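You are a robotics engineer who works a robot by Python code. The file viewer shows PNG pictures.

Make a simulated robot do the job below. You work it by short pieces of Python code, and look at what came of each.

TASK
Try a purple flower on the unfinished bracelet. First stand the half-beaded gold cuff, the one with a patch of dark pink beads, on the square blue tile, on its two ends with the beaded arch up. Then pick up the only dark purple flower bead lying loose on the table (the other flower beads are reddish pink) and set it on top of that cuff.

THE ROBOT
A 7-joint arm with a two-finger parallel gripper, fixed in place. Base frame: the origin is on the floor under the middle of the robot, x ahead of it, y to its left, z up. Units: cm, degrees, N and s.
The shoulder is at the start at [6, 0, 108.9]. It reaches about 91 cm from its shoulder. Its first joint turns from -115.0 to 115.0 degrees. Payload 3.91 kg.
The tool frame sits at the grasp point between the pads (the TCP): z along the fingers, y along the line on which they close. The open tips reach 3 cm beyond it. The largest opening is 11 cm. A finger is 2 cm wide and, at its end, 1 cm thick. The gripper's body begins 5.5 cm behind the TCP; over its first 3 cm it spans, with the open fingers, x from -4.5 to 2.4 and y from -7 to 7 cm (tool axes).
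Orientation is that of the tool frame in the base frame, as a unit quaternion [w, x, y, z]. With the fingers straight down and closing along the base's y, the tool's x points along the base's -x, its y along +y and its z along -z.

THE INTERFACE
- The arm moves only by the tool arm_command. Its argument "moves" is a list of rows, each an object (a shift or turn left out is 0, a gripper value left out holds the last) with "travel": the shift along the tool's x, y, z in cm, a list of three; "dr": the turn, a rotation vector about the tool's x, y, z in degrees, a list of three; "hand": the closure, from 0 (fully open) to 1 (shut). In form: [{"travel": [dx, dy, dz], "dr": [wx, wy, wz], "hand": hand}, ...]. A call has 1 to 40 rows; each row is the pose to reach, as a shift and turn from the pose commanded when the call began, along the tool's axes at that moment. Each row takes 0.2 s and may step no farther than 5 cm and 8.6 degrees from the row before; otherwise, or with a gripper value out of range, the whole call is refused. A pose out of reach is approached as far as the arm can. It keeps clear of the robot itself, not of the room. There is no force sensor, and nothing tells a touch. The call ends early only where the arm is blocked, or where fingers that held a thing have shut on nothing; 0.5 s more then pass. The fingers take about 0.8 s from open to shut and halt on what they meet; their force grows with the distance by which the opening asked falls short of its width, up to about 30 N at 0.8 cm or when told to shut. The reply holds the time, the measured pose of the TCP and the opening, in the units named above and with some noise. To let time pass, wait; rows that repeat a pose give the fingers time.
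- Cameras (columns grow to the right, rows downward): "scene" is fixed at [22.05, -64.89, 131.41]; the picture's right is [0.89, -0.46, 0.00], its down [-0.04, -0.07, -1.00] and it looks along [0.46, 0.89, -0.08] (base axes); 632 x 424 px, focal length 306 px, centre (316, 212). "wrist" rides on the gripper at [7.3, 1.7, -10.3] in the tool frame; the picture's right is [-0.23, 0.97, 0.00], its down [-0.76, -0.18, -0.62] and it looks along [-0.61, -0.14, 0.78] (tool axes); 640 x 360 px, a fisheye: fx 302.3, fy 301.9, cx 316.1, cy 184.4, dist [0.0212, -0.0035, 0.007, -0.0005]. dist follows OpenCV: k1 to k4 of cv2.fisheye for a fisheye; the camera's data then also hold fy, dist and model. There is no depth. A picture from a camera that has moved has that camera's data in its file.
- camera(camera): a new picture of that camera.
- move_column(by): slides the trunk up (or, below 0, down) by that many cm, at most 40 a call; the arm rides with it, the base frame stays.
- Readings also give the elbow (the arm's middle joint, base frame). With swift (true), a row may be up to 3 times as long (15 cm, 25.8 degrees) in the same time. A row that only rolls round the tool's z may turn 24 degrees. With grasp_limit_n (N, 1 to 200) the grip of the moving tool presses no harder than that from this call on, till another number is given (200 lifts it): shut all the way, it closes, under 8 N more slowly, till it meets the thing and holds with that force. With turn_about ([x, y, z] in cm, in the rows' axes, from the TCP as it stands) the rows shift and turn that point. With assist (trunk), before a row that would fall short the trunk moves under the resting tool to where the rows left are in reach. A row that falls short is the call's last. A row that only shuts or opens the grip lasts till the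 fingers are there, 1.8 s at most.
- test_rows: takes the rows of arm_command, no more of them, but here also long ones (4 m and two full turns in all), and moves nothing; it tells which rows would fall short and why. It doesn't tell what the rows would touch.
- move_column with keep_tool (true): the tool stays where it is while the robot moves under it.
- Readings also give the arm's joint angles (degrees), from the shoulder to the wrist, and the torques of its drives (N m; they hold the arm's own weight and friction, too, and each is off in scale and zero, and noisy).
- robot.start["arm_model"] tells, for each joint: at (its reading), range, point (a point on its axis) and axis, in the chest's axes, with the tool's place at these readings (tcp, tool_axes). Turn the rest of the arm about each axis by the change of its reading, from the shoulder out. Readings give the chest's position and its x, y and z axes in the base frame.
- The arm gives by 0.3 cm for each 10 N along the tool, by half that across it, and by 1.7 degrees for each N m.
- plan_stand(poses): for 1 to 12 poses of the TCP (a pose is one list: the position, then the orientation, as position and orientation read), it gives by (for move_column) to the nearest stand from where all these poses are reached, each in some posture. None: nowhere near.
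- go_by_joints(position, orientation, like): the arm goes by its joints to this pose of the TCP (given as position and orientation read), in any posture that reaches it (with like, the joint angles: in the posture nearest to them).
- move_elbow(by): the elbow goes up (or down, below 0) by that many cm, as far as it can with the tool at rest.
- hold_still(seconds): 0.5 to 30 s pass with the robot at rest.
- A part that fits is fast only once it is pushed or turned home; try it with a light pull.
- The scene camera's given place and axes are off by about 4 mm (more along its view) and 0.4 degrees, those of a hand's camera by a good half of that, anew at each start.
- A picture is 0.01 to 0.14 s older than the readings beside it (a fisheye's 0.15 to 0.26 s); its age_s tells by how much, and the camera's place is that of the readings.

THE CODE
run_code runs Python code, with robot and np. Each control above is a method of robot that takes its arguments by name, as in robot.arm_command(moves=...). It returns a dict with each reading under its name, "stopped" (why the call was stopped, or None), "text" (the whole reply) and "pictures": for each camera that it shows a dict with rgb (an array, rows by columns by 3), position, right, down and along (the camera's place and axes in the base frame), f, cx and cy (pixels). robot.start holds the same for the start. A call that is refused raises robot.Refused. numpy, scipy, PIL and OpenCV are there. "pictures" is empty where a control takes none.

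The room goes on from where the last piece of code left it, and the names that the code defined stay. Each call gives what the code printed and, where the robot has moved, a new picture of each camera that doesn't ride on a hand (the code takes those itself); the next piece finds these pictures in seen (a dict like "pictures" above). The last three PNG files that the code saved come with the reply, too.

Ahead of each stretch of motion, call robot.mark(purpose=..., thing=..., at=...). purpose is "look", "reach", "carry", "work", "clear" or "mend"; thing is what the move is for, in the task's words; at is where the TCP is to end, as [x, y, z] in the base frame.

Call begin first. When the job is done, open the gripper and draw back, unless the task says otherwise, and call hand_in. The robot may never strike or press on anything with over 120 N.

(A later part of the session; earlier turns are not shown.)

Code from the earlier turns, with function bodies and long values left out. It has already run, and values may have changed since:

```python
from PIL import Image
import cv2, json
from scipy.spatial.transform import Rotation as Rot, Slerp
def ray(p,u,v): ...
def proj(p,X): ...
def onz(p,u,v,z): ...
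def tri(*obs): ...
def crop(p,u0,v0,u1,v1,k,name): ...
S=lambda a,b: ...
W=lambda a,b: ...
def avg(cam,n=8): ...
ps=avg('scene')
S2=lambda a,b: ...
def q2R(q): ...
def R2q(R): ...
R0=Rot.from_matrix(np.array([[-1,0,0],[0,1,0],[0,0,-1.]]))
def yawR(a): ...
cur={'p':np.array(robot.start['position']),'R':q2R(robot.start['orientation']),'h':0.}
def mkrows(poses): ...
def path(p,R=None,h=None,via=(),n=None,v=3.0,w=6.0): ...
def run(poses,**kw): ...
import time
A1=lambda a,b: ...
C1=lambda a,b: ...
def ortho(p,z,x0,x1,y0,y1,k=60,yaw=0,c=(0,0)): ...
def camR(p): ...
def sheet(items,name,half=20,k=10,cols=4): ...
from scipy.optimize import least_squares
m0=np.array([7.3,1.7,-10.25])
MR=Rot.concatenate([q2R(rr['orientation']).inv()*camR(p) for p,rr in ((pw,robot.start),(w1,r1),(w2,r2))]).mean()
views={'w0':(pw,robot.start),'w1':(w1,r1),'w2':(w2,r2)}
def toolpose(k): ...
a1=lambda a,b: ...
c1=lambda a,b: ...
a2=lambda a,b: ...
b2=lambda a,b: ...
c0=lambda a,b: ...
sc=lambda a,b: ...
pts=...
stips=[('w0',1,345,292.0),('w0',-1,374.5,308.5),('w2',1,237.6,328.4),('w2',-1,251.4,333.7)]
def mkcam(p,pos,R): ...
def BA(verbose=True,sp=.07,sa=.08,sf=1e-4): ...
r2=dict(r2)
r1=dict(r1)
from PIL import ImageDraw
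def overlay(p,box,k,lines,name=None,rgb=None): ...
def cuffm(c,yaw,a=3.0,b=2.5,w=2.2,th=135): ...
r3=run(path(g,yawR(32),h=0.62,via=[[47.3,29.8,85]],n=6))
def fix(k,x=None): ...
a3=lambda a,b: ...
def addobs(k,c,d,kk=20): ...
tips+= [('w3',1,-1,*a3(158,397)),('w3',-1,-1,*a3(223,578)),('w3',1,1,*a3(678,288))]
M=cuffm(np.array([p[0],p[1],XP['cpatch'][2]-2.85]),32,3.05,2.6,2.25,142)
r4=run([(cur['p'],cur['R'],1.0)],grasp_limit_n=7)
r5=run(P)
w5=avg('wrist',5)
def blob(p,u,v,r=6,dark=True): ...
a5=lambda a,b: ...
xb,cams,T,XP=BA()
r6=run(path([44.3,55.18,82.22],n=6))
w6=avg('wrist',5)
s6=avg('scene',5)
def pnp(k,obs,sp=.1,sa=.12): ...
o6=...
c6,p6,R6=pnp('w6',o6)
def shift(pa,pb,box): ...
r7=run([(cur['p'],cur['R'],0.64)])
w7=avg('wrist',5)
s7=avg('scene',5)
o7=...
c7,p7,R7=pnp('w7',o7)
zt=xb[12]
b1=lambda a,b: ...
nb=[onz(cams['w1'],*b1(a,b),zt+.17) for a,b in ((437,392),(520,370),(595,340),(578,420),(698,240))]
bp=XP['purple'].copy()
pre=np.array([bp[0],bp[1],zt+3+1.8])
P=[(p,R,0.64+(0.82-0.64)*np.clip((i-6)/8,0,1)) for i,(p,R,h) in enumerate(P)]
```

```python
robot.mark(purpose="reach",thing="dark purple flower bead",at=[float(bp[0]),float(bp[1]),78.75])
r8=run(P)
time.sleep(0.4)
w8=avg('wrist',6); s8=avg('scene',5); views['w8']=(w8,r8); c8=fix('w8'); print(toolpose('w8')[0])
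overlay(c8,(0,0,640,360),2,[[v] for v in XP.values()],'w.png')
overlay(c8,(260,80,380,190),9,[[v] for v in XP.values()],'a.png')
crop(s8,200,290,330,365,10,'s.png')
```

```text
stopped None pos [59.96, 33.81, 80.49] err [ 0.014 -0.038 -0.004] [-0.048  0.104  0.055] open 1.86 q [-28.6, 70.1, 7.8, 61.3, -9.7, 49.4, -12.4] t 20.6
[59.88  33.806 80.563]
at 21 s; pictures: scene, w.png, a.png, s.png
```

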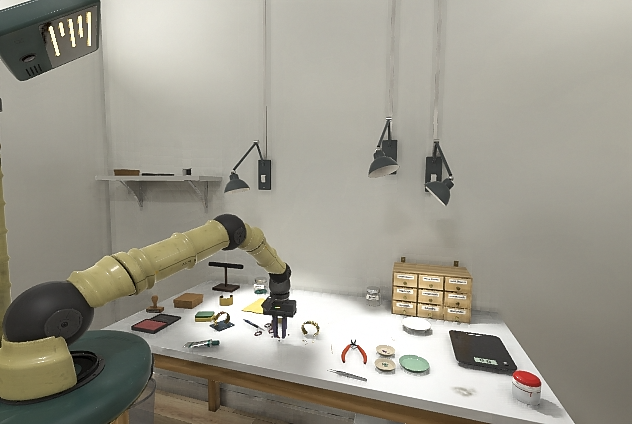

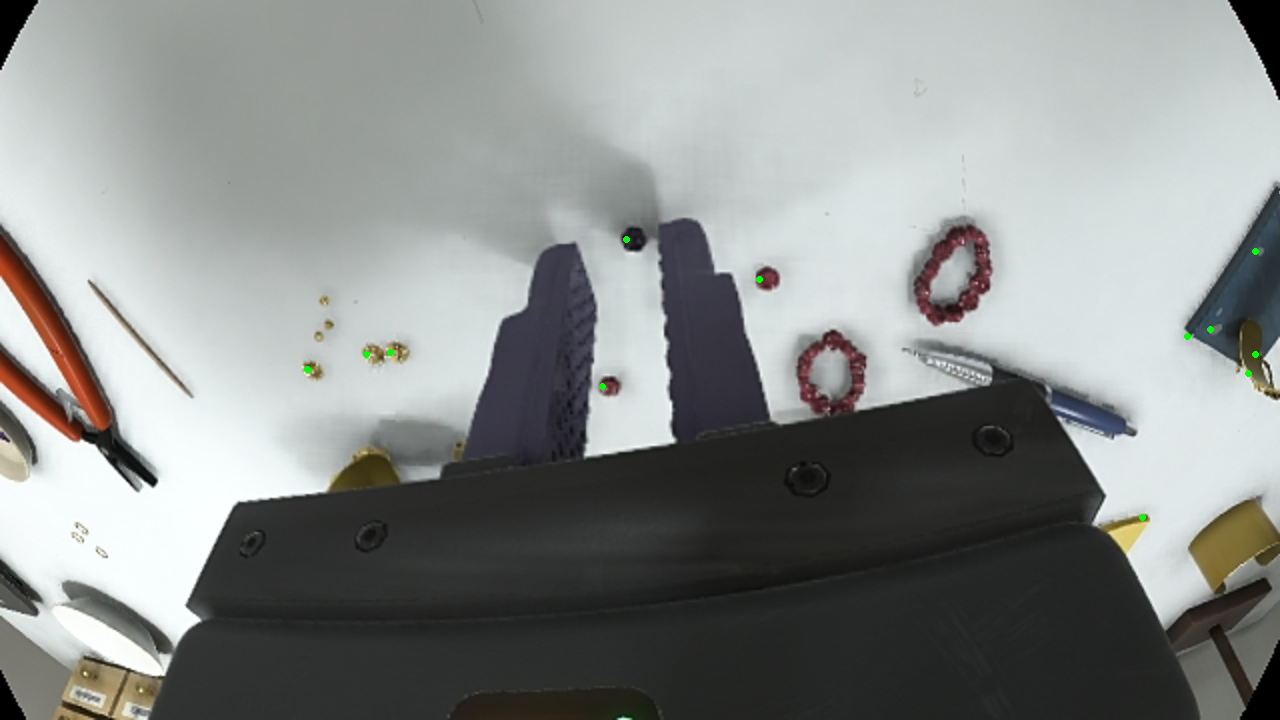

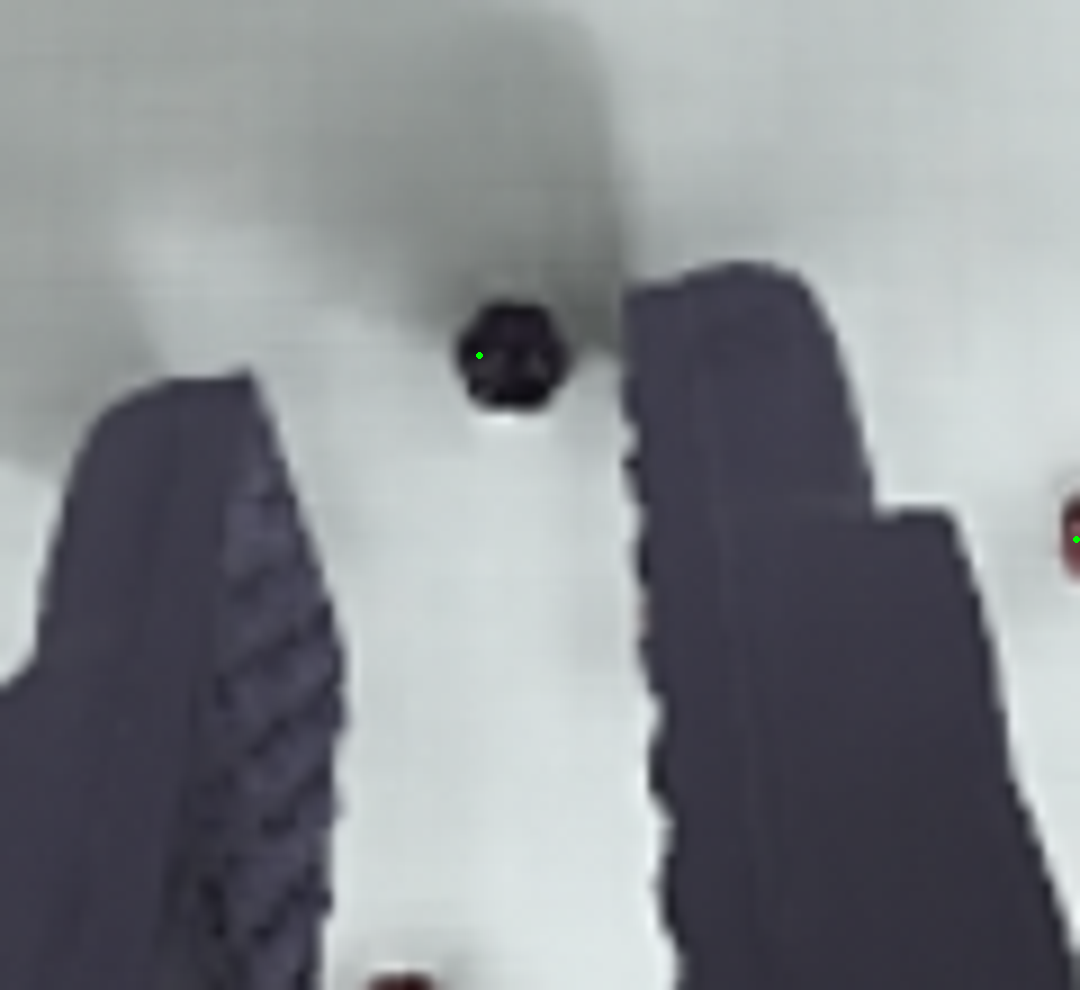

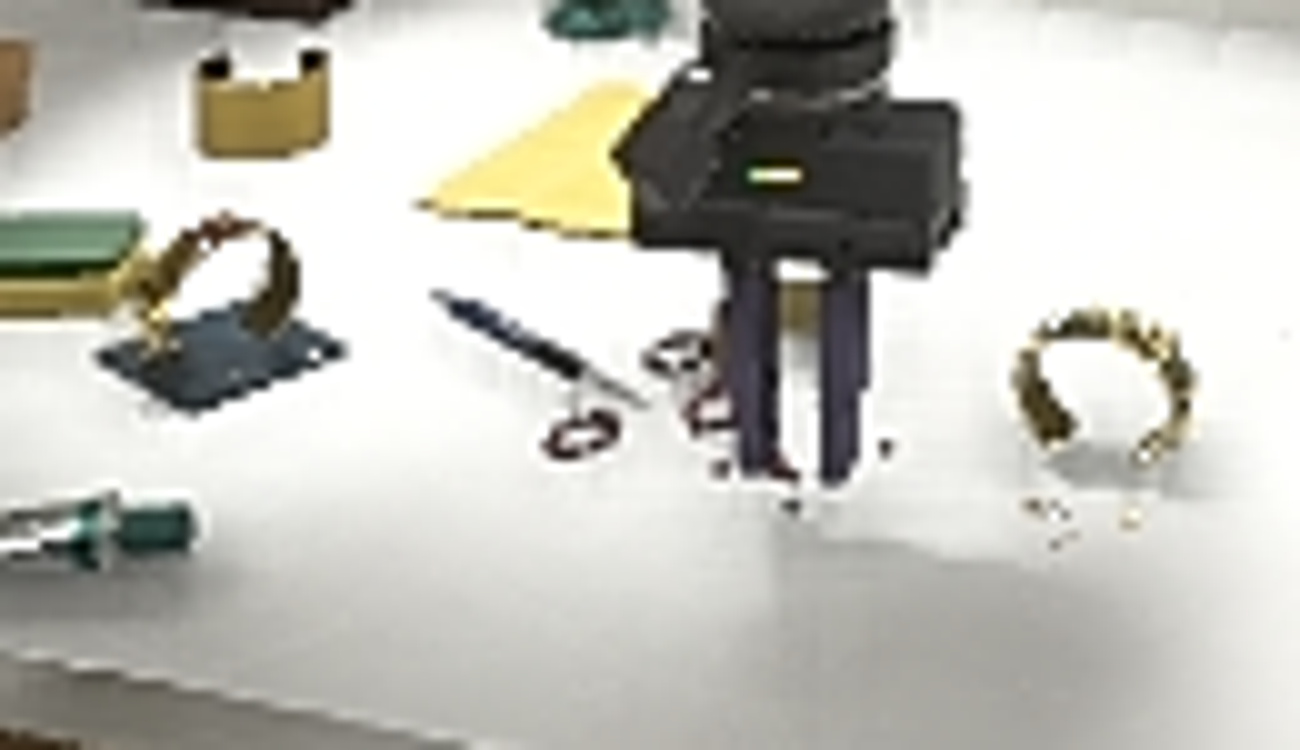

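```python
for n,r_ in (('purple',8),('pinkA',8),('pinkB',7),('g1',7)): pts[n][0]['w8']=blob(w8,*(proj(c8,XP[n])[0]+[3.5,0]),r=r_)
pts['purple'][0]['w8']=(260+513/9,80+357/9)
pts['g2'][0]['w8']=(186.6,177.2); pts['g3'][0]['w8']=(199,176.2); pts['cloth'][0]['w8']=(574.3,257.7)
pts['d3'][0]['w8']=blob(w8,629.5,125.5,r=4,dark=False); pts['d4'][0]['w8']=blob(w8,607.5,164.5,r=5,dark=False)
pts['tp1']=({'w0':c0(106,465),'w8':(44.5,140.3)},.1,.08); pts['tp2']=({'w0':c0(350,584),'w8':(96,198.5)},.1,.08)
pts['sb1']=({'w0':c0(522,177),'w8':blob(w8,162,150,r=4)},.15,.08);pts['sb2']=({'w0':c0(538,216),'w8':blob(w8,164.3,162.5,r=3)},.15,.08);pts['sb3']=({'w0':c0(530,251),'w8':blob(w8,159.5,168,r=3),'w1':(261,222)},.15,.08)
sheet([(w8,*pts[n][0]['w8']) for n in pts if 'w8' in pts[n][0]],'a.png',half=10,k=16,cols=5)
for n,uv in o6.items(): pts[n][0]['w6']=uv
for n,uv in o7.items(): pts[n][0]['w7']=uv
a8=lambda a,b:(260+a/9,80+b/9)
tips+=[('w8',1,-1,*a8(253,368)),('w8',-1,-1,*a8(349,660)),('w8',1,1,*a8(620,289))]
stips+=[('w8',1,275.9,337.2),('w8',-1,283.8,338.0)]
def BA(verbose=True,sp=.09,sa=.1,sf=1e-4):
    vk=list(views); pk=list(pts)
    X0=[]
    for n in pk:
        o,h,s_=pts[n]; k=[k for k in o if k!='s'][-1]
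        X0.append(XP[n] if n in XP else onz(fix(k),*o[k],81.2 if h is None else 75.8))
    TP={k:toolpose(k) for k in vk}
    def unpack(x):
        cams={};T={}
        mp=m0+x[0:3]; mR=MR*Rot.from_rotvec(x[3:6],degrees=True)
        cams['s']=mkcam(ps,ps['position']+camR(ps).apply(x[6:9]),camR(ps)*Rot.from_rotvec(x[9:12],degrees=True)); cams['s']['f']=ps['f']*(1+x[16])
        for i,k in enumerate(vk):
            d=x[17+7*i:23+7*i]; p=TP[k][0]+d[:3]; R=Rot.from_rotvec(d[3:],degrees=True)*TP[k][1]; T[k]=(p,R)
            c=mkcam(views[k][0],p+R.apply(mp),R*mR); c['f']*=1+x[15]; c['fy']*=1+x[15]; cams[k]=c
        return cams,T,x[17+7*len(vk):].reshape(-1,3)
    def res(x,lab=None):
        cams,T,X=unpack(x); out=[x[0:3]/.2,x[3:6]/.25,x[6:9]/[.4,.4,.8],x[9:12]/.4,[x[13]/.08,(x[14]-1)/.1,x[15]/sf,x[16]/sf]]
        for i in range(len(vk)): out.append(x[17+7*i:24+7*i]/[sp,sp,sp,sa,sa,sa,.06])
        for n,Xi in zip(pk,X):
            o,h,s_=pts[n]
            for k,uv in o.items():
                e=proj(cams[k],Xi)[0]-uv; out.append(e/.3)
                if lab is not None and np.abs(e).max()>.7: lab.append((n,k,e))
            if h is not None: out.append([(Xi[2]-x[12]-h)/s_])
        for k,sx,sy,u,v in tips:
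            op=views[k][1]['opening']+x[13]+x[23+7*vk.index(k)]
            e=proj(cams[k],T[k][0]+T[k][1].apply([sx*x[14],sy*op/2,3]))[0]-(u,v); out.append(e/[.4,.4 if sx>0 else 1.2])
            if lab is not None and np.abs(e).max()>.7: lab.append(('tip',k,sx,sy,e))
        for k,sy,u,v in stips:
            e=proj(cams['s'],T[k][0]+T[k][1].apply([0,sy*(views[k][1]['opening']/2+.5),3]))[0]-(u,v); out.append(e/.6)
            if lab is not None and np.abs(e).max()>.7: lab.append(('stip',k,sy,e))
        return np.concatenate(out)
    x0=np.r_[xb[:13],0,.94,0,0,np.zeros(7*len(vk)),np.ravel(X0)]
    sol=least_squares(res,x0,loss='soft_l1',f_scale=2,x_scale='jac',max_nfev=12); x=sol.x; lab=[]; res(x,lab)
    sd=np.sqrt(np.diag(np.linalg.inv(sol.jac.T@sol.jac)))
    cams,T,X=unpack(x)
    print('cost',sol.cost,'n',len(sol.fun)-len(x)); print('mount',x[:6],'sd',sd[:6],'scene',x[6:12],'zt,gap,fw,f',x[12:17],'sd',sd[12:17])
    if verbose:
        for i,k in enumerate(vk): print(k,T[k][0],x[17+7*i:24+7*i])
        for n,Xi in zip(pk,X): print(n,Xi)
    for l in lab: print(l)
    return x,cams,T,dict(zip(pk,X))
xb,cams,T,XP=BA()
p,R=T['w8']; print('bead in tool',R.inv().apply(XP['purple']-p),'tip above table',p[2]-3-xb[12])
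```

```text
cost 57.17200572550422 n 218
mount [-0.163  0.127  0.009 -0.262 -0.001 -0.08 ] sd [0.054 0.025 0.081 0.134 0.089 0.068] scene [-0.218  0.528  0.123 -0.336  0.573 -0.431] zt,gap,fw,f [75.86   0.104  0.949 -0.     0.   ] sd [0.094 0.045 0.013 0.    0.   ]
w0 [ 65.073  -5.658 106.52 ] [ 0.133  0.009 -0.006 -0.055 -0.04   0.094 -0.009]
w1 [45.593 29.928 94.013] [-0.156  0.128 -0.079 -0.055  0.018  0.256  0.029]
w2 [46.112 29.177 87.596] [ 0.     0.086  0.02   0.076 -0.03  -0.125 -0.051]
w3 [47.378 29.936 81.743] [-0.029 -0.091  0.115  0.026  0.079  0.092  0.042]
w5 [44.305 55.185 83.433] [-0.034 -0.024 -0.004 -0.031 -0.022 -0.069 -0.   ]
w6 [44.238 55.189 82.199] [ 0.023 -0.002 -0.012  0.006  0.008 -0.033 -0.   ]
w7 [44.244 55.208 82.135] [ 0.03   0.007 -0.026  0.019  0.016 -0.033 -0.   ]
w8 [59.971 33.703 80.547] [ 0.09  -0.103 -0.017 -0.013 -0.031 -0.106  0.046]
purple [59.844 33.855 75.985]
pinkA [58.52  37.622 76.009]
pinkB [64.442 36.341 76.034]
g1 [70.18  27.756 75.935]
g2 [68.093 29.387 75.981]
g3 [67.463 30.072 76.   ]
tw [73.557  1.18  76.639]
stain [ 94.464 -14.622  75.857]
corner [105.973 -35.122  75.855]
cloth [54.415 66.028 76.131]
d1 [41.921 52.724 76.436]
d2 [40.714 56.454 76.441]
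d3 [44.103 52.057 76.443]
d4 [47.331 53.946 76.455]
d5 [45.385 58.467 76.453]
tc1 [39.529 57.024 76.431]
tc2 [45.976 59.513 76.435]
tc3 [48.459 53.08  76.413]
tc4 [41.989 50.574 76.437]
cg1 [46.65  29.566 80.682]
cg2 [47.494 30.101 80.679]
cp1 [46.071 29.889 80.619]
cp2 [46.694 30.304 80.875]
cp3 [47.355 30.741 80.812]
cp5 [47.483 29.417 80.592]
chain [42.635 30.241 76.019]
cpatch [47.04  29.821 80.746]
tp1 [72.252 17.888 75.964]
tp2 [75.07  23.441 76.031]
sb1 [67.041 27.19  76.019]
sb2 [67.841 27.647 76.025]
sb3 [68.517 27.477 76.013]
('stip', 'w8', 1, array([ 0.195, -0.957]))
('stip', 'w8', -1, array([-0.04 , -0.856]))
bead in tool [-0.047  0.191  4.562] tip above table 1.6865108017235428
at 21 s; pictures: a.png
```

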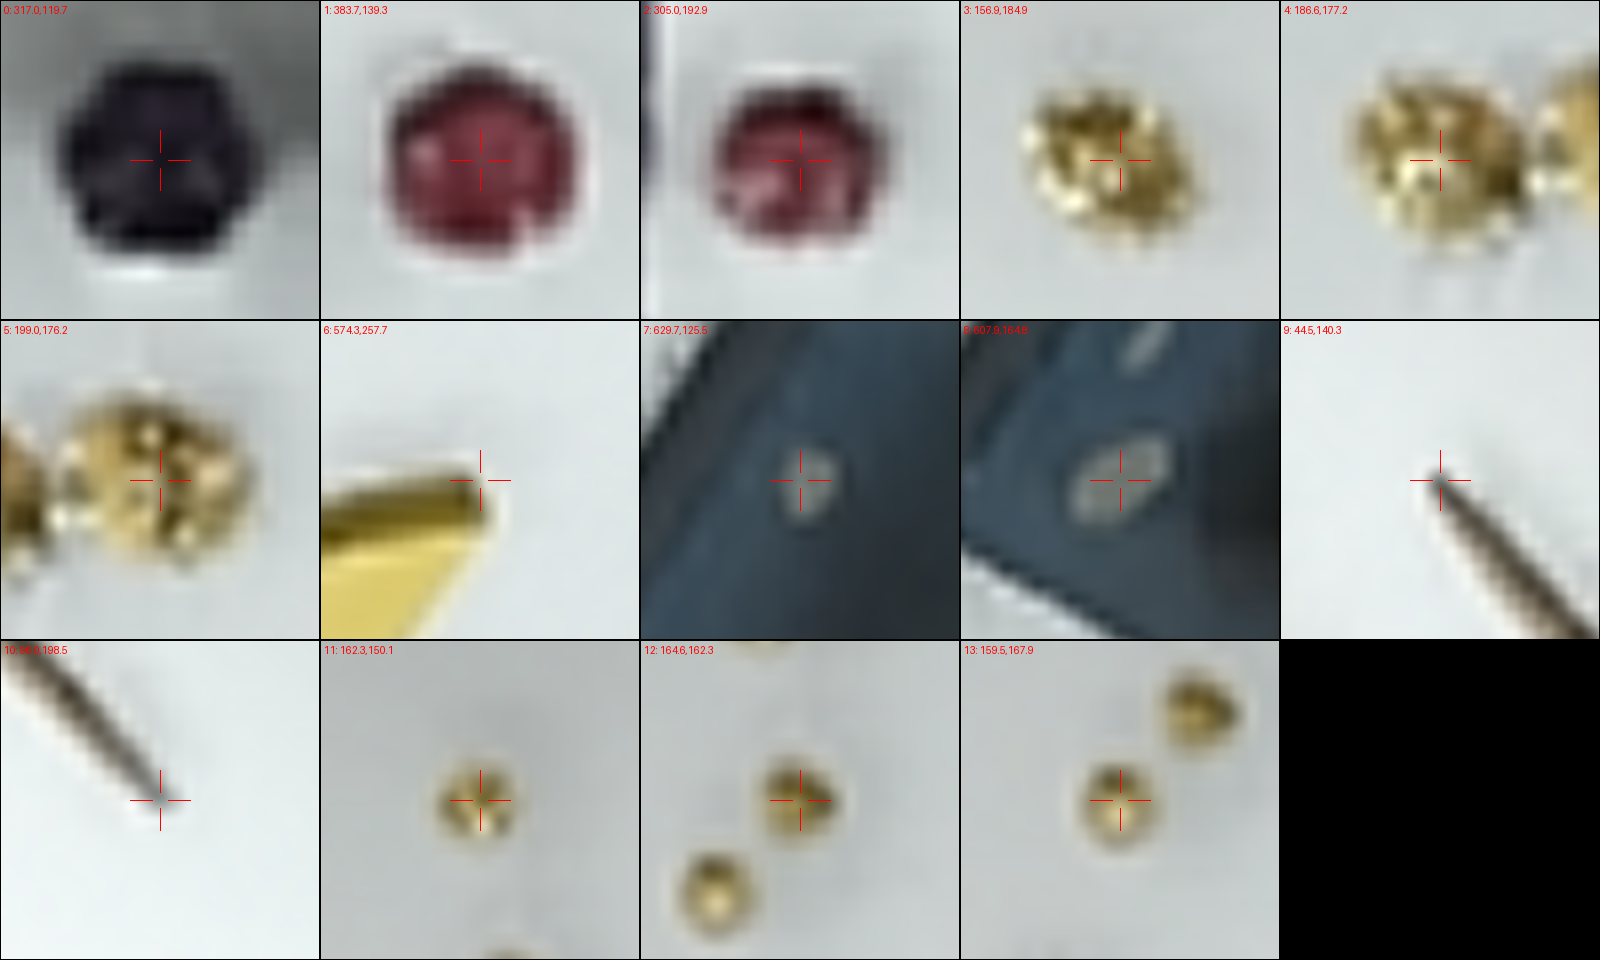

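```python
cur['p']=T['w8'][0].copy()
g=np.array([XP['purple'][0],XP['purple'][1],cur['p'][2]-1.63])
robot.mark(purpose="reach",thing="dark purple flower bead",at=[float(v) for v in g])
r9=run(path(g,via=[g+[0,0,1]],n=6))
time.sleep(0.4)
w9=avg('wrist',6); s9=avg('scene',5); views['w9']=(w9,r9); c9=fix('w9'); print(toolpose('w9')[0],r8['joint torques'],r9['joint torques'])
def track(w,c,names):
    return {n:blob(w,*proj(c,XP[n])[0],r=r_,dark=n[0]!='d') for n,r_ in names}
NB=(('pinkA',10),('pinkB',8),('g1',8),('sb1',5),('d4',6))
o9=track(w9,c9,NB); c9,p9,R9=pnp('w9',o9)
print('bead in tool',R9.inv().apply(XP['purple']-p9))
overlay(c9,(0,0,640,360),2,[[v] for v in XP.values()],'w.png')
overlay(c9,(260,80,380,190),9,[[v] for v in XP.values()],'a.png')
crop(s9,255,315,305,355,20,'s.png')
```

```text
stopped None pos [59.8, 33.96, 78.96] err [-0.044  0.105  0.043] [-0.048  0.104  0.055] open 1.86 q [-28.9, 71.8, 7.6, 60.6, -9.8, 48.4, -12.2] t 21.9
[59.787 33.98  78.982] [0.43, -36.4, 1.55, -8.35, 0.0, -0.14, 0.16] [0.13, -33.53, 1.66, -8.38, -0.07, -0.22, 0.11]
pnp w9 [59.741 33.937 79.038] [-0.046 -0.044  0.056 -0.047 -0.049 -0.088] 23.991230449190518
bead in tool [-0.011 -0.13   3.053]
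at 22 s; pictures: scene, w.png, a.png, s.png
```

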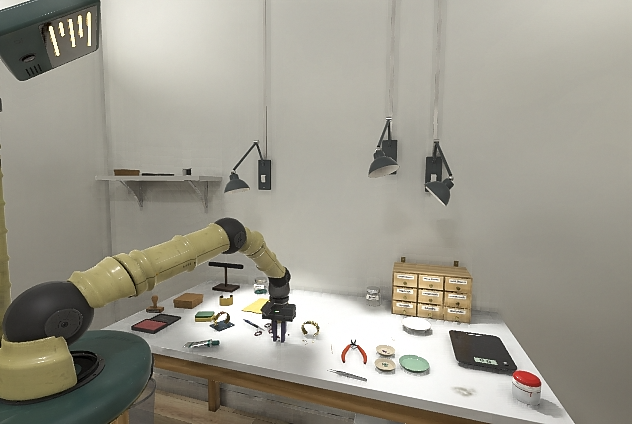

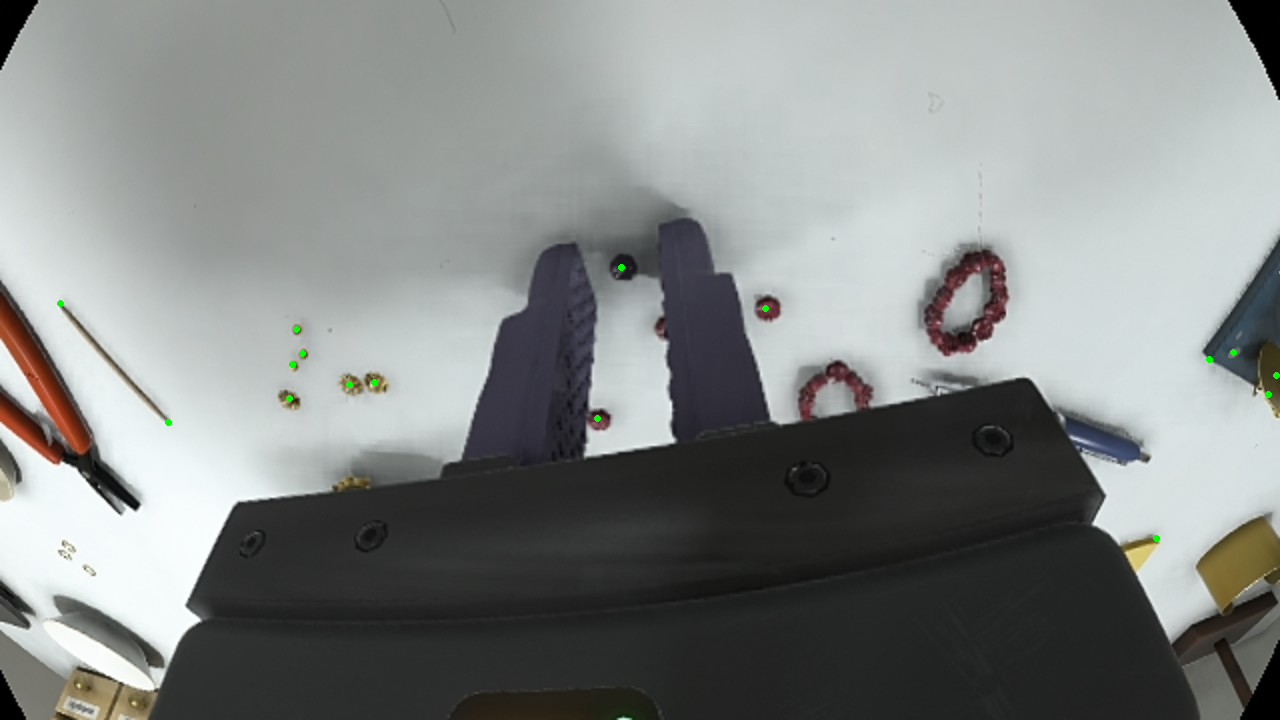

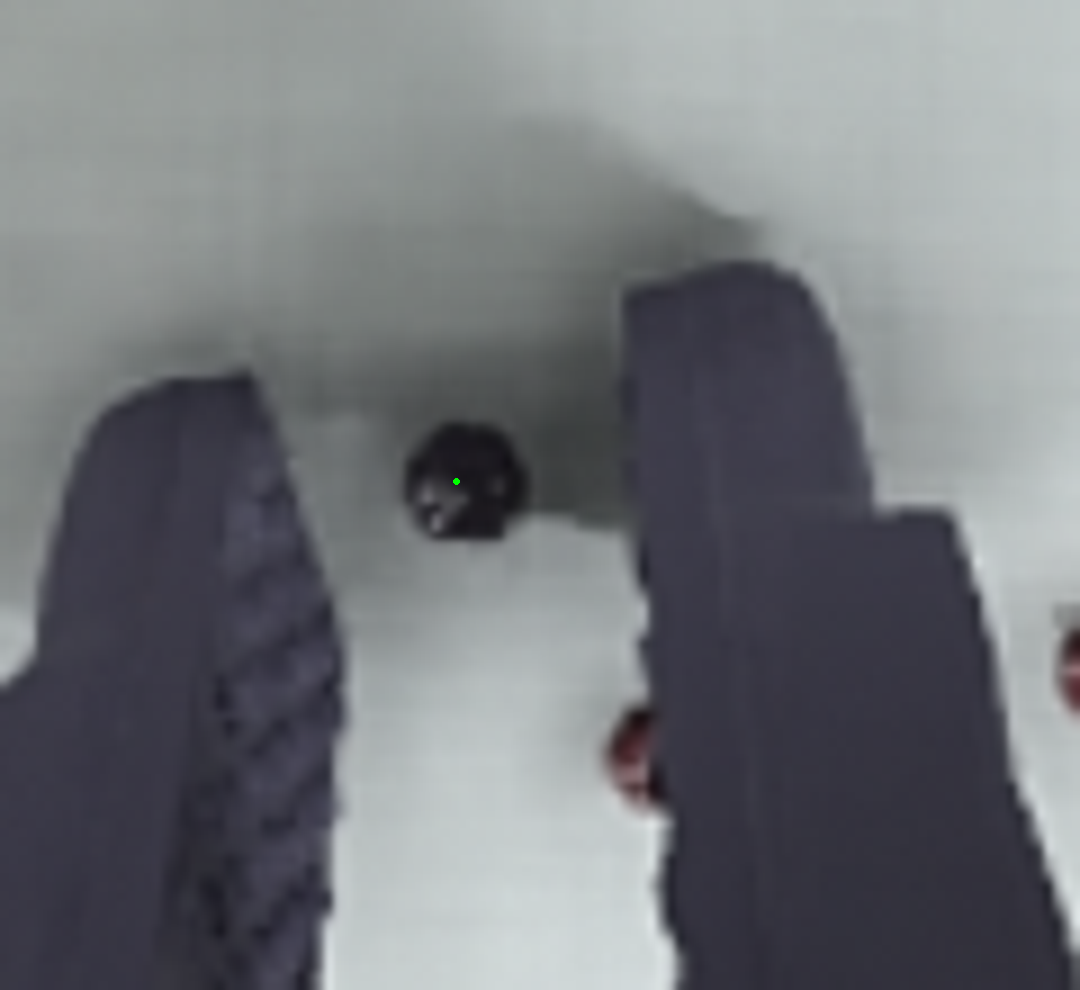

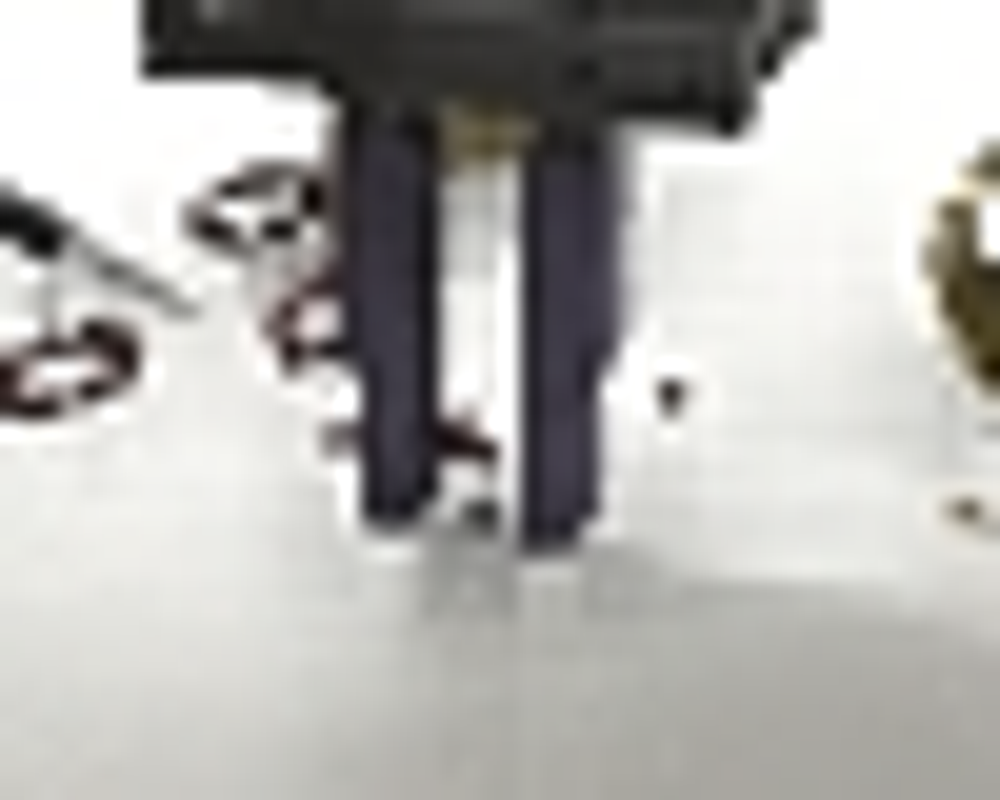

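```python
o9=track(w9,c9,(('pinkA',9),('g1',8),('sb1',5),('sb2',4),('sb3',4)))
o9['purple']=a8(466,481)
o9['d4']=blob(w9,618,175,r=5,dark=False)
sheet([(w9,*v) for v in o9.values()]+[(w9,*np.round(proj(c9,XP[n])[0],1)) for n in ('tp1','tp2','cloth')],'a.png',half=10,k=16,cols=5)
c9,p9,R9=pnp('w9',o9); print('bead in tool',R9.inv().apply(XP['purple']-p9),'tip above',p9[2]-3-xb[12])
zt=xb[12]
ims=[]
for c,(p,R) in ((cams['w8'],T['w8']),(c9,(p9,R9))):
    im=ortho(c,zt,-4,3,-3.5,3.5,100,50,p[:2]).astype(float); im=np.clip((im-70)*1.9,0,255).astype(np.uint8)
    im=Image.fromarray(im); d=ImageDraw.Draw(im)
    for s_ in (1,-1):
        ys=sorted([350-s_*98,350-s_*198]); d.rectangle([400-97,ys[0],400+97,ys[1]],outline=(255,0,0))
    ims.append(np.array(im))
Image.fromarray(np.hstack(ims)).save('o.png')
```

```text
pnp w9 [59.774 33.892 79.036] [-0.013 -0.088  0.054 -0.012 -0.001 -0.105] 5.58974558498331
bead in tool [-0.024 -0.079  3.051] tip above 0.17576581378511946
at 22 s; pictures: a.png, o.png
```

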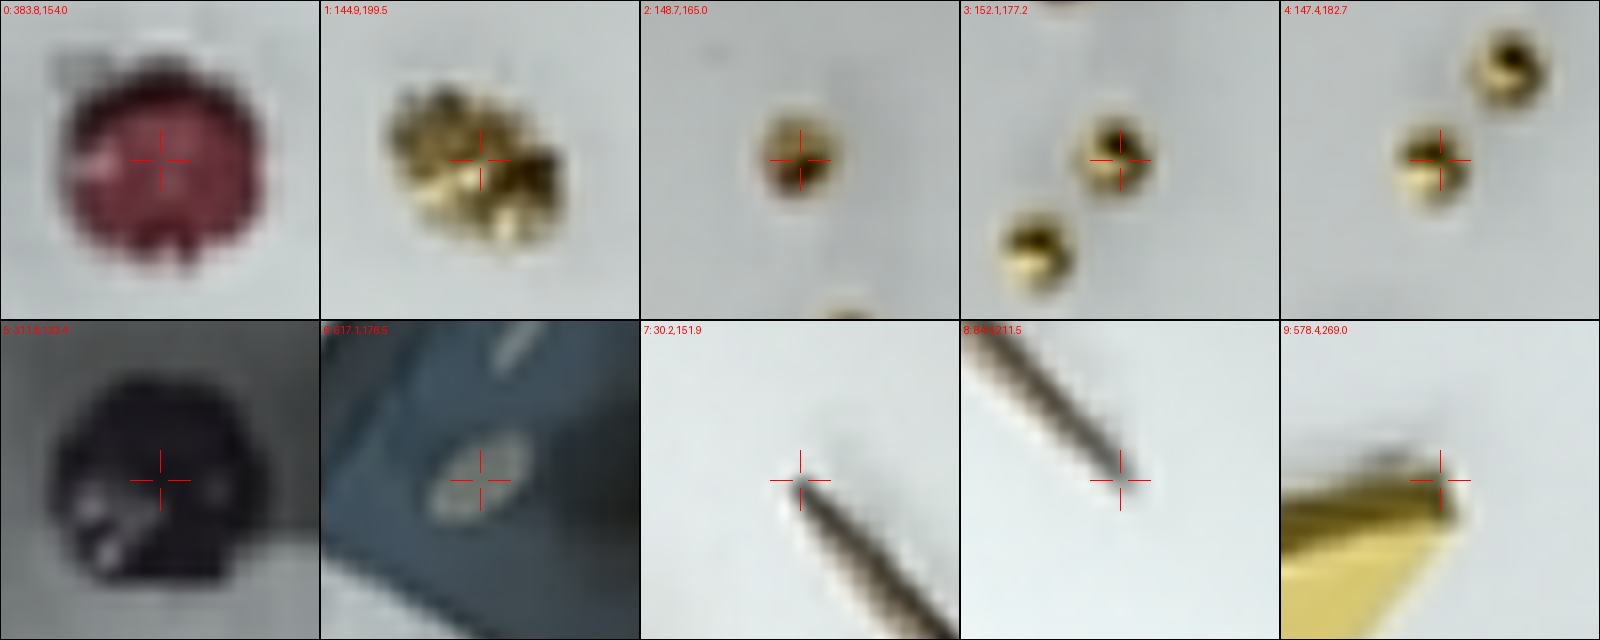

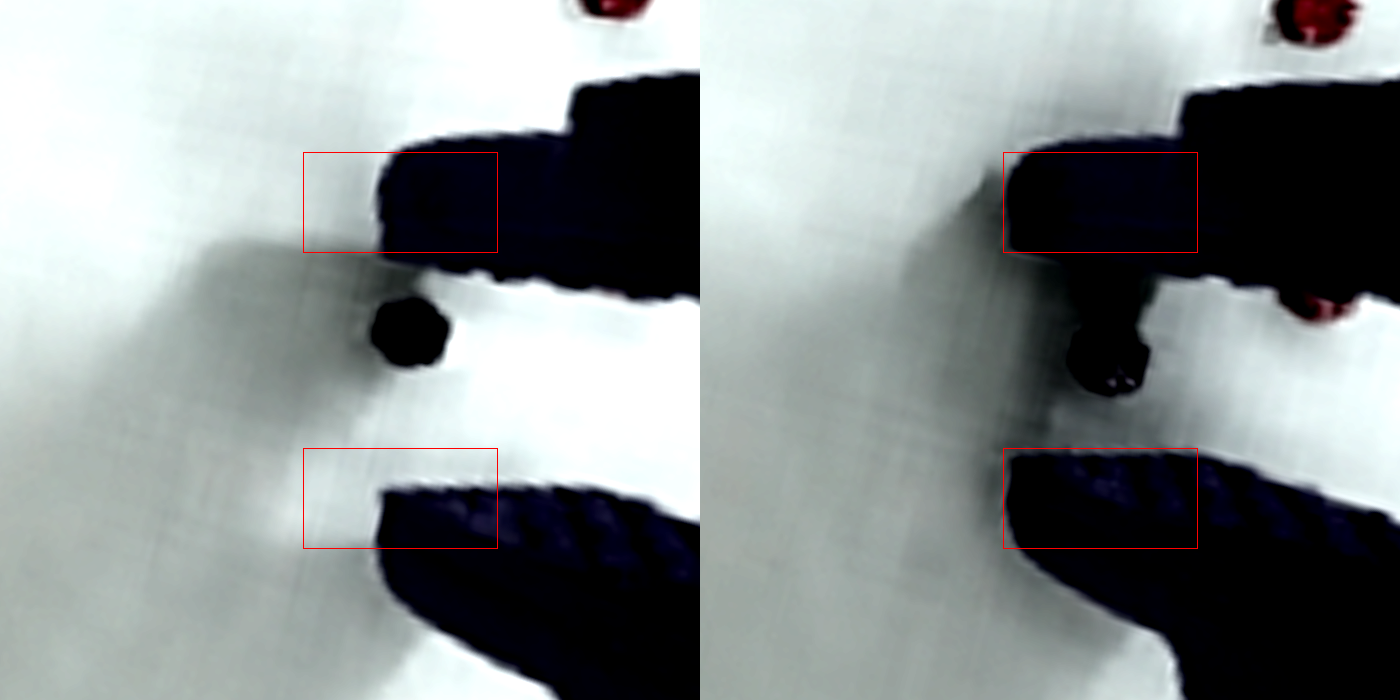

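```python
g2=cur['p']+[0,0,-0.06]
robot.mark(purpose="reach",thing="dark purple flower bead",at=[float(v) for v in g2])
r10=run([(g2,cur['R'],0.875)],grasp_limit_n=4)
time.sleep(0.35)
w10=avg('wrist',6); views['w10']=(w10,r10)
o10=track(w10,c9,(('pinkA',9),('g1',8),('sb1',5),('sb2',4),('sb3',4),('d4',5)))
c10,p10,R10=pnp('w10',o10); print('bead in tool',R10.inv().apply(XP['purple']-p10),'tip above',p10[2]-3-xb[12],r10['joint torques'])
overlay(c10,(260,80,380,190),9,[[v] for v in XP.values()],'a.png')
```

```text
stopped None pos [59.81, 33.97, 78.96] err [-0.034  0.115  0.103] [-0.152  0.055  0.055] open 1.26 q [-28.8, 71.8, 7.7, 60.6, -9.8, 48.3, -12.2] t 22.5
pnp w10 [59.764 33.885 79.033] [-0.029 -0.095  0.058  0.003  0.013 -0.107] 4.4828390291068505
bead in tool [-0.033 -0.08   3.048] tip above 0.17318968570060633 [-0.18, -32.46, 0.92, -7.76, -0.01, -0.17, 0.02]
at 23 s; pictures: scene, a.png
```

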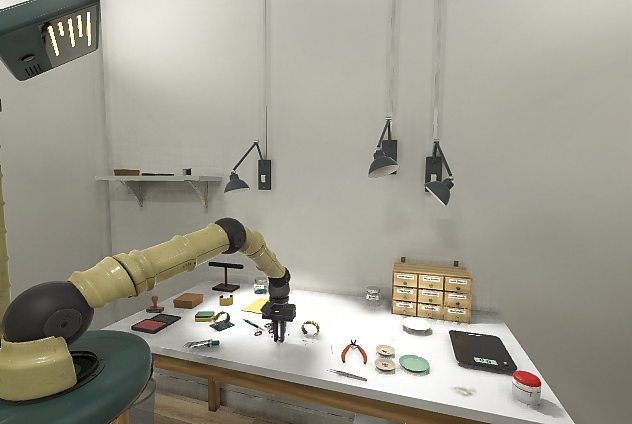

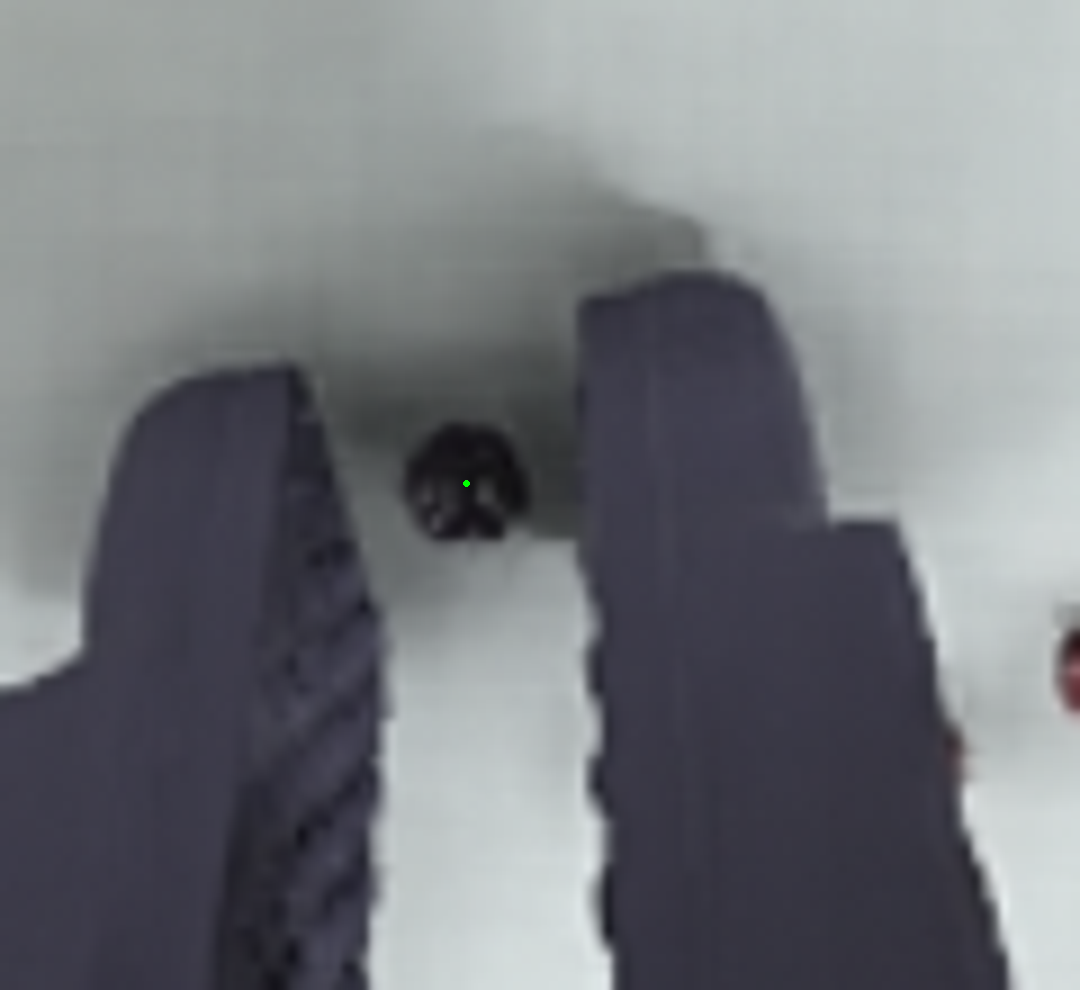

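```python
for n,rr in dict(r0=robot.start,r1=r1,r2=r2,r3=r3,r4=r4,r5=r5,r6=r6,r7=r7,r8=r8,r9=r9,r10=r10).items():
    q=np.radians(rr['joint angles']); print(n,rr['joint torques'],np.sin(q[1]).round(3),np.sin(q[1]+q[3]).round(3))
L=[robot.start,r1,r2,r3,r5,r7,r8]
F=lambda rr:[np.sin(np.radians(rr['joint angles'][1])),np.sin(np.radians(rr['joint angles'][1]+rr['joint angles'][3])),1]
for j in (1,3):
    co=np.linalg.lstsq(np.array([F(x) for x in L[1:]]),[x['joint torques'][j] for x in L[1:]],rcond=None)[0]
    print(j,co,[round(x['joint torques'][j]-np.dot(F(x),co),2) for x in L+[r4,r6,r9,r10]])
```

```text
r0 [0.25, -30.36, 0.2, -10.34, -0.13, -0.07, 0.11] 0.673 0.929
r1 [0.15, -26.72, 0.9, -8.7, -0.04, -0.13, 0.13] 0.631 0.62
r2 [0.96, -28.69, 0.64, -6.76, -0.05, -0.11, 0.02] 0.722 0.502
r3 [0.18, -30.04, 0.75, -6.84, -0.03, -0.1, 0.08] 0.816 0.446
r4 [1.09, -31.02, 1.55, -5.92, -0.19, -0.03, 0.06] 0.815 0.442
r5 [0.46, -38.25, 1.76, -9.3, 0.01, -0.15, 0.07] 0.959 0.865
r6 [0.2, -36.04, 1.26, -9.9, 0.0, -0.1, 0.1] 0.965 0.858
r7 [1.24, -36.9, 0.67, -10.35, 0.02, -0.05, 0.1] 0.965 0.858
r8 [0.43, -36.4, 1.55, -8.35, 0.0, -0.14, 0.16] 0.94 0.75
r9 [0.13, -33.53, 1.66, -8.38, -0.07, -0.22, 0.11] 0.95 0.738
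r10 [-0.18, -32.46, 0.92, -7.76, -0.01, -0.17, 0.02] 0.95 0.738
1 [-26.306  -8.435  -5.087] [np.float64(0.27), np.float64(0.19), np.float64(-0.39), np.float64(0.28), np.float64(-0.64), np.float64(0.81), np.float64(-0.25), np.float64(-0.77), np.float64(1.66), np.float64(2.78), np.float64(3.85)]
3 [ 2.82  -8.734 -4.866] [np.float64(0.74), np.float64(-0.2), np.float64(0.45), np.float64(-0.38), np.float64(0.42), np.float64(-0.71), np.float64(0.42), np.float64(0.5), np.float64(-0.26), np.float64(0.26), np.float64(0.88)]
at 23 s; pictures: none, as the robot has not moved
```

```python
g3=cur['p']+[0,0,0.19]
robot.mark(purpose="reach",thing="dark purple flower bead",at=[float(v) for v in g3])
r11=run([(g3,cur['R'],None),(g3,cur['R'],1.0)],grasp_limit_n=4)
time.sleep(0.35)
w11=avg('wrist',6); views['w11']=(w11,r11)
o11=track(w11,c9,(('pinkA',9),('g1',8),('sb1',5),('sb2',4),('sb3',4),('d4',5)))
c11,p11,R11=pnp('w11',o11); print('bead in tool',R11.inv().apply(XP['purple']-p11),'tip above',p11[2]-3-xb[12],r11['joint torques'])
overlay(c11,(260,80,380,190),9,[[v] for v in XP.values()],'a.png')
```

```text
stopped None pos [59.82, 33.98, 78.96] err [-0.024  0.125 -0.087] [-0.152  0.055  0.055] open 0.62 q [-28.8, 71.7, 7.7, 60.7, -9.8, 48.2, -12.2] t 23.2
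pnp w11 [59.799 33.907 79.047] [-0.004 -0.084  0.071 -0.011  0.007 -0.05 ] 8.61249216759634
bead in tool [ 0.005 -0.067  3.061] tip above 0.18651589232683818 [0.73, -34.48, 1.01, -9.32, -0.1, -0.03, 0.01]
at 23 s; pictures: scene, a.png
```

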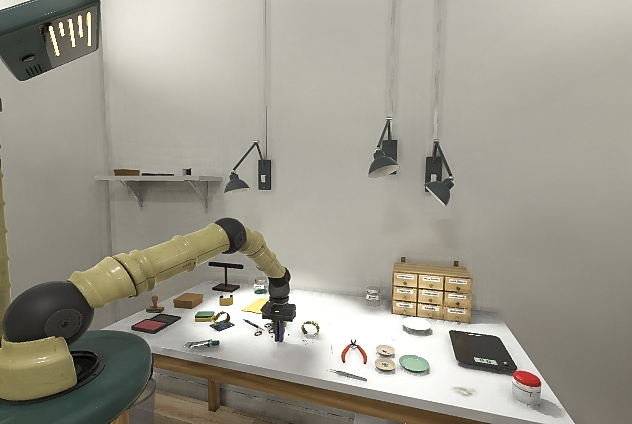

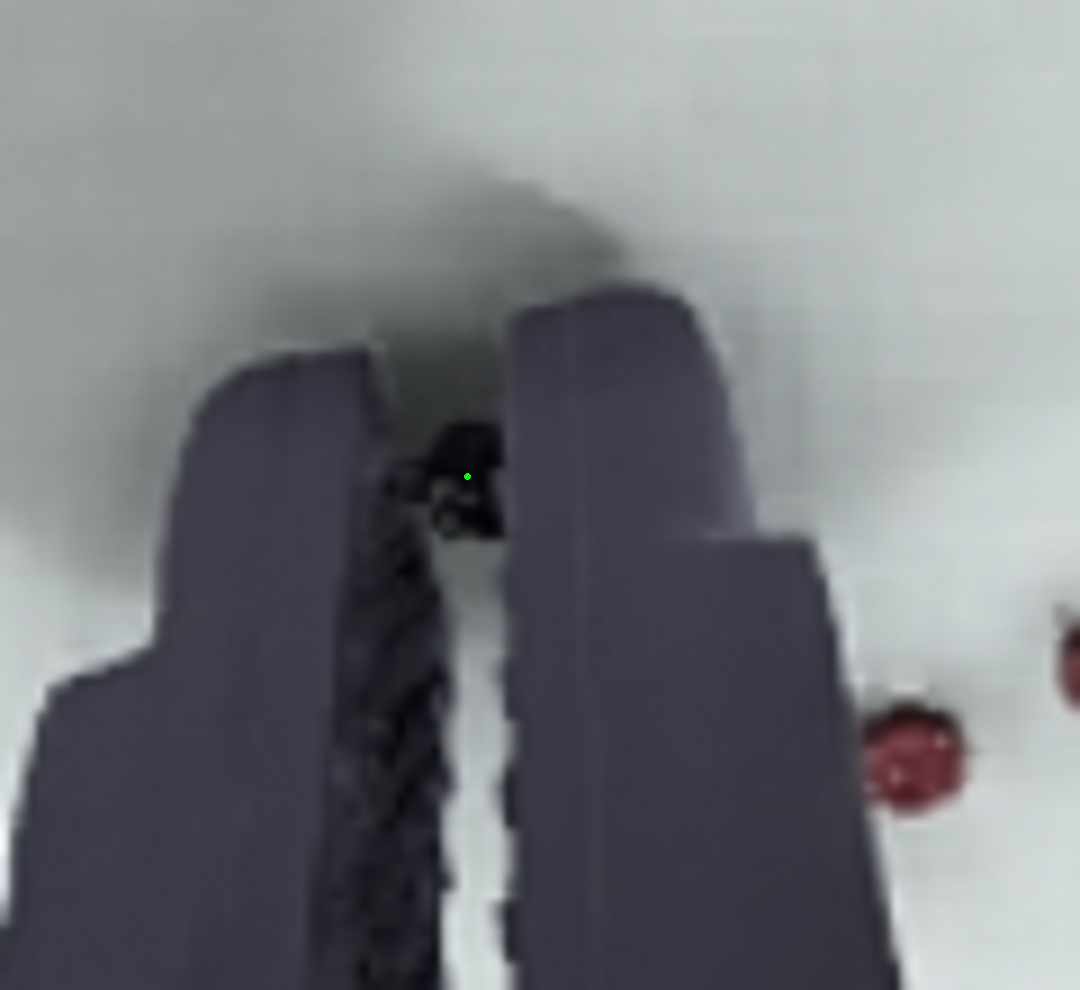

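```python
a7=lambda a,b:(230+a/6,20+b/6)
top=onz(cams['w7'],*a7(507,787),81.33); print(top)
cur['p']=np.array([59.82,33.89,79.04])
robot.mark(purpose="carry",thing="dark purple flower bead",at=[float(top[0]),float(top[1]),84.45])
P=path([47.8,49.0,87.2],yawR(27),via=[[59.82,33.89,85],[57,37,88]],v=2.4)
r12=run(P)
time.sleep(0.4)
w12=avg('wrist',8); s12=avg('scene',5); views['w12']=(w12,r12); c12=fix('w12')
overlay(c12,(0,0,640,360),2,[[v] for v in XP.values()]+[[top]],'w.png')
crop(w12,260,80,380,190,9,'a.png')
u,v=proj(c12,top)[0]; print(u,v)
U0,V0=int(u)-60,int(v)-75
crop(w12,U0,V0,U0+110,V0+130,9,'b.png'); print(U0,V0)
```

```text
[43.897 55.232 81.33 ]
stopped None pos [47.71, 49.14, 87.12] err [-0.09  0.14 -0.08] [-0.027  0.111  0.294] open 0.62 q [-48.6, 64.5, 2.2, 60.0, -2.2, 55.7, 23.4] t 26.6
433.30915894595614 79.82860496336706
373 4
at 27 s; pictures: scene, w.png, a.png, b.png
```

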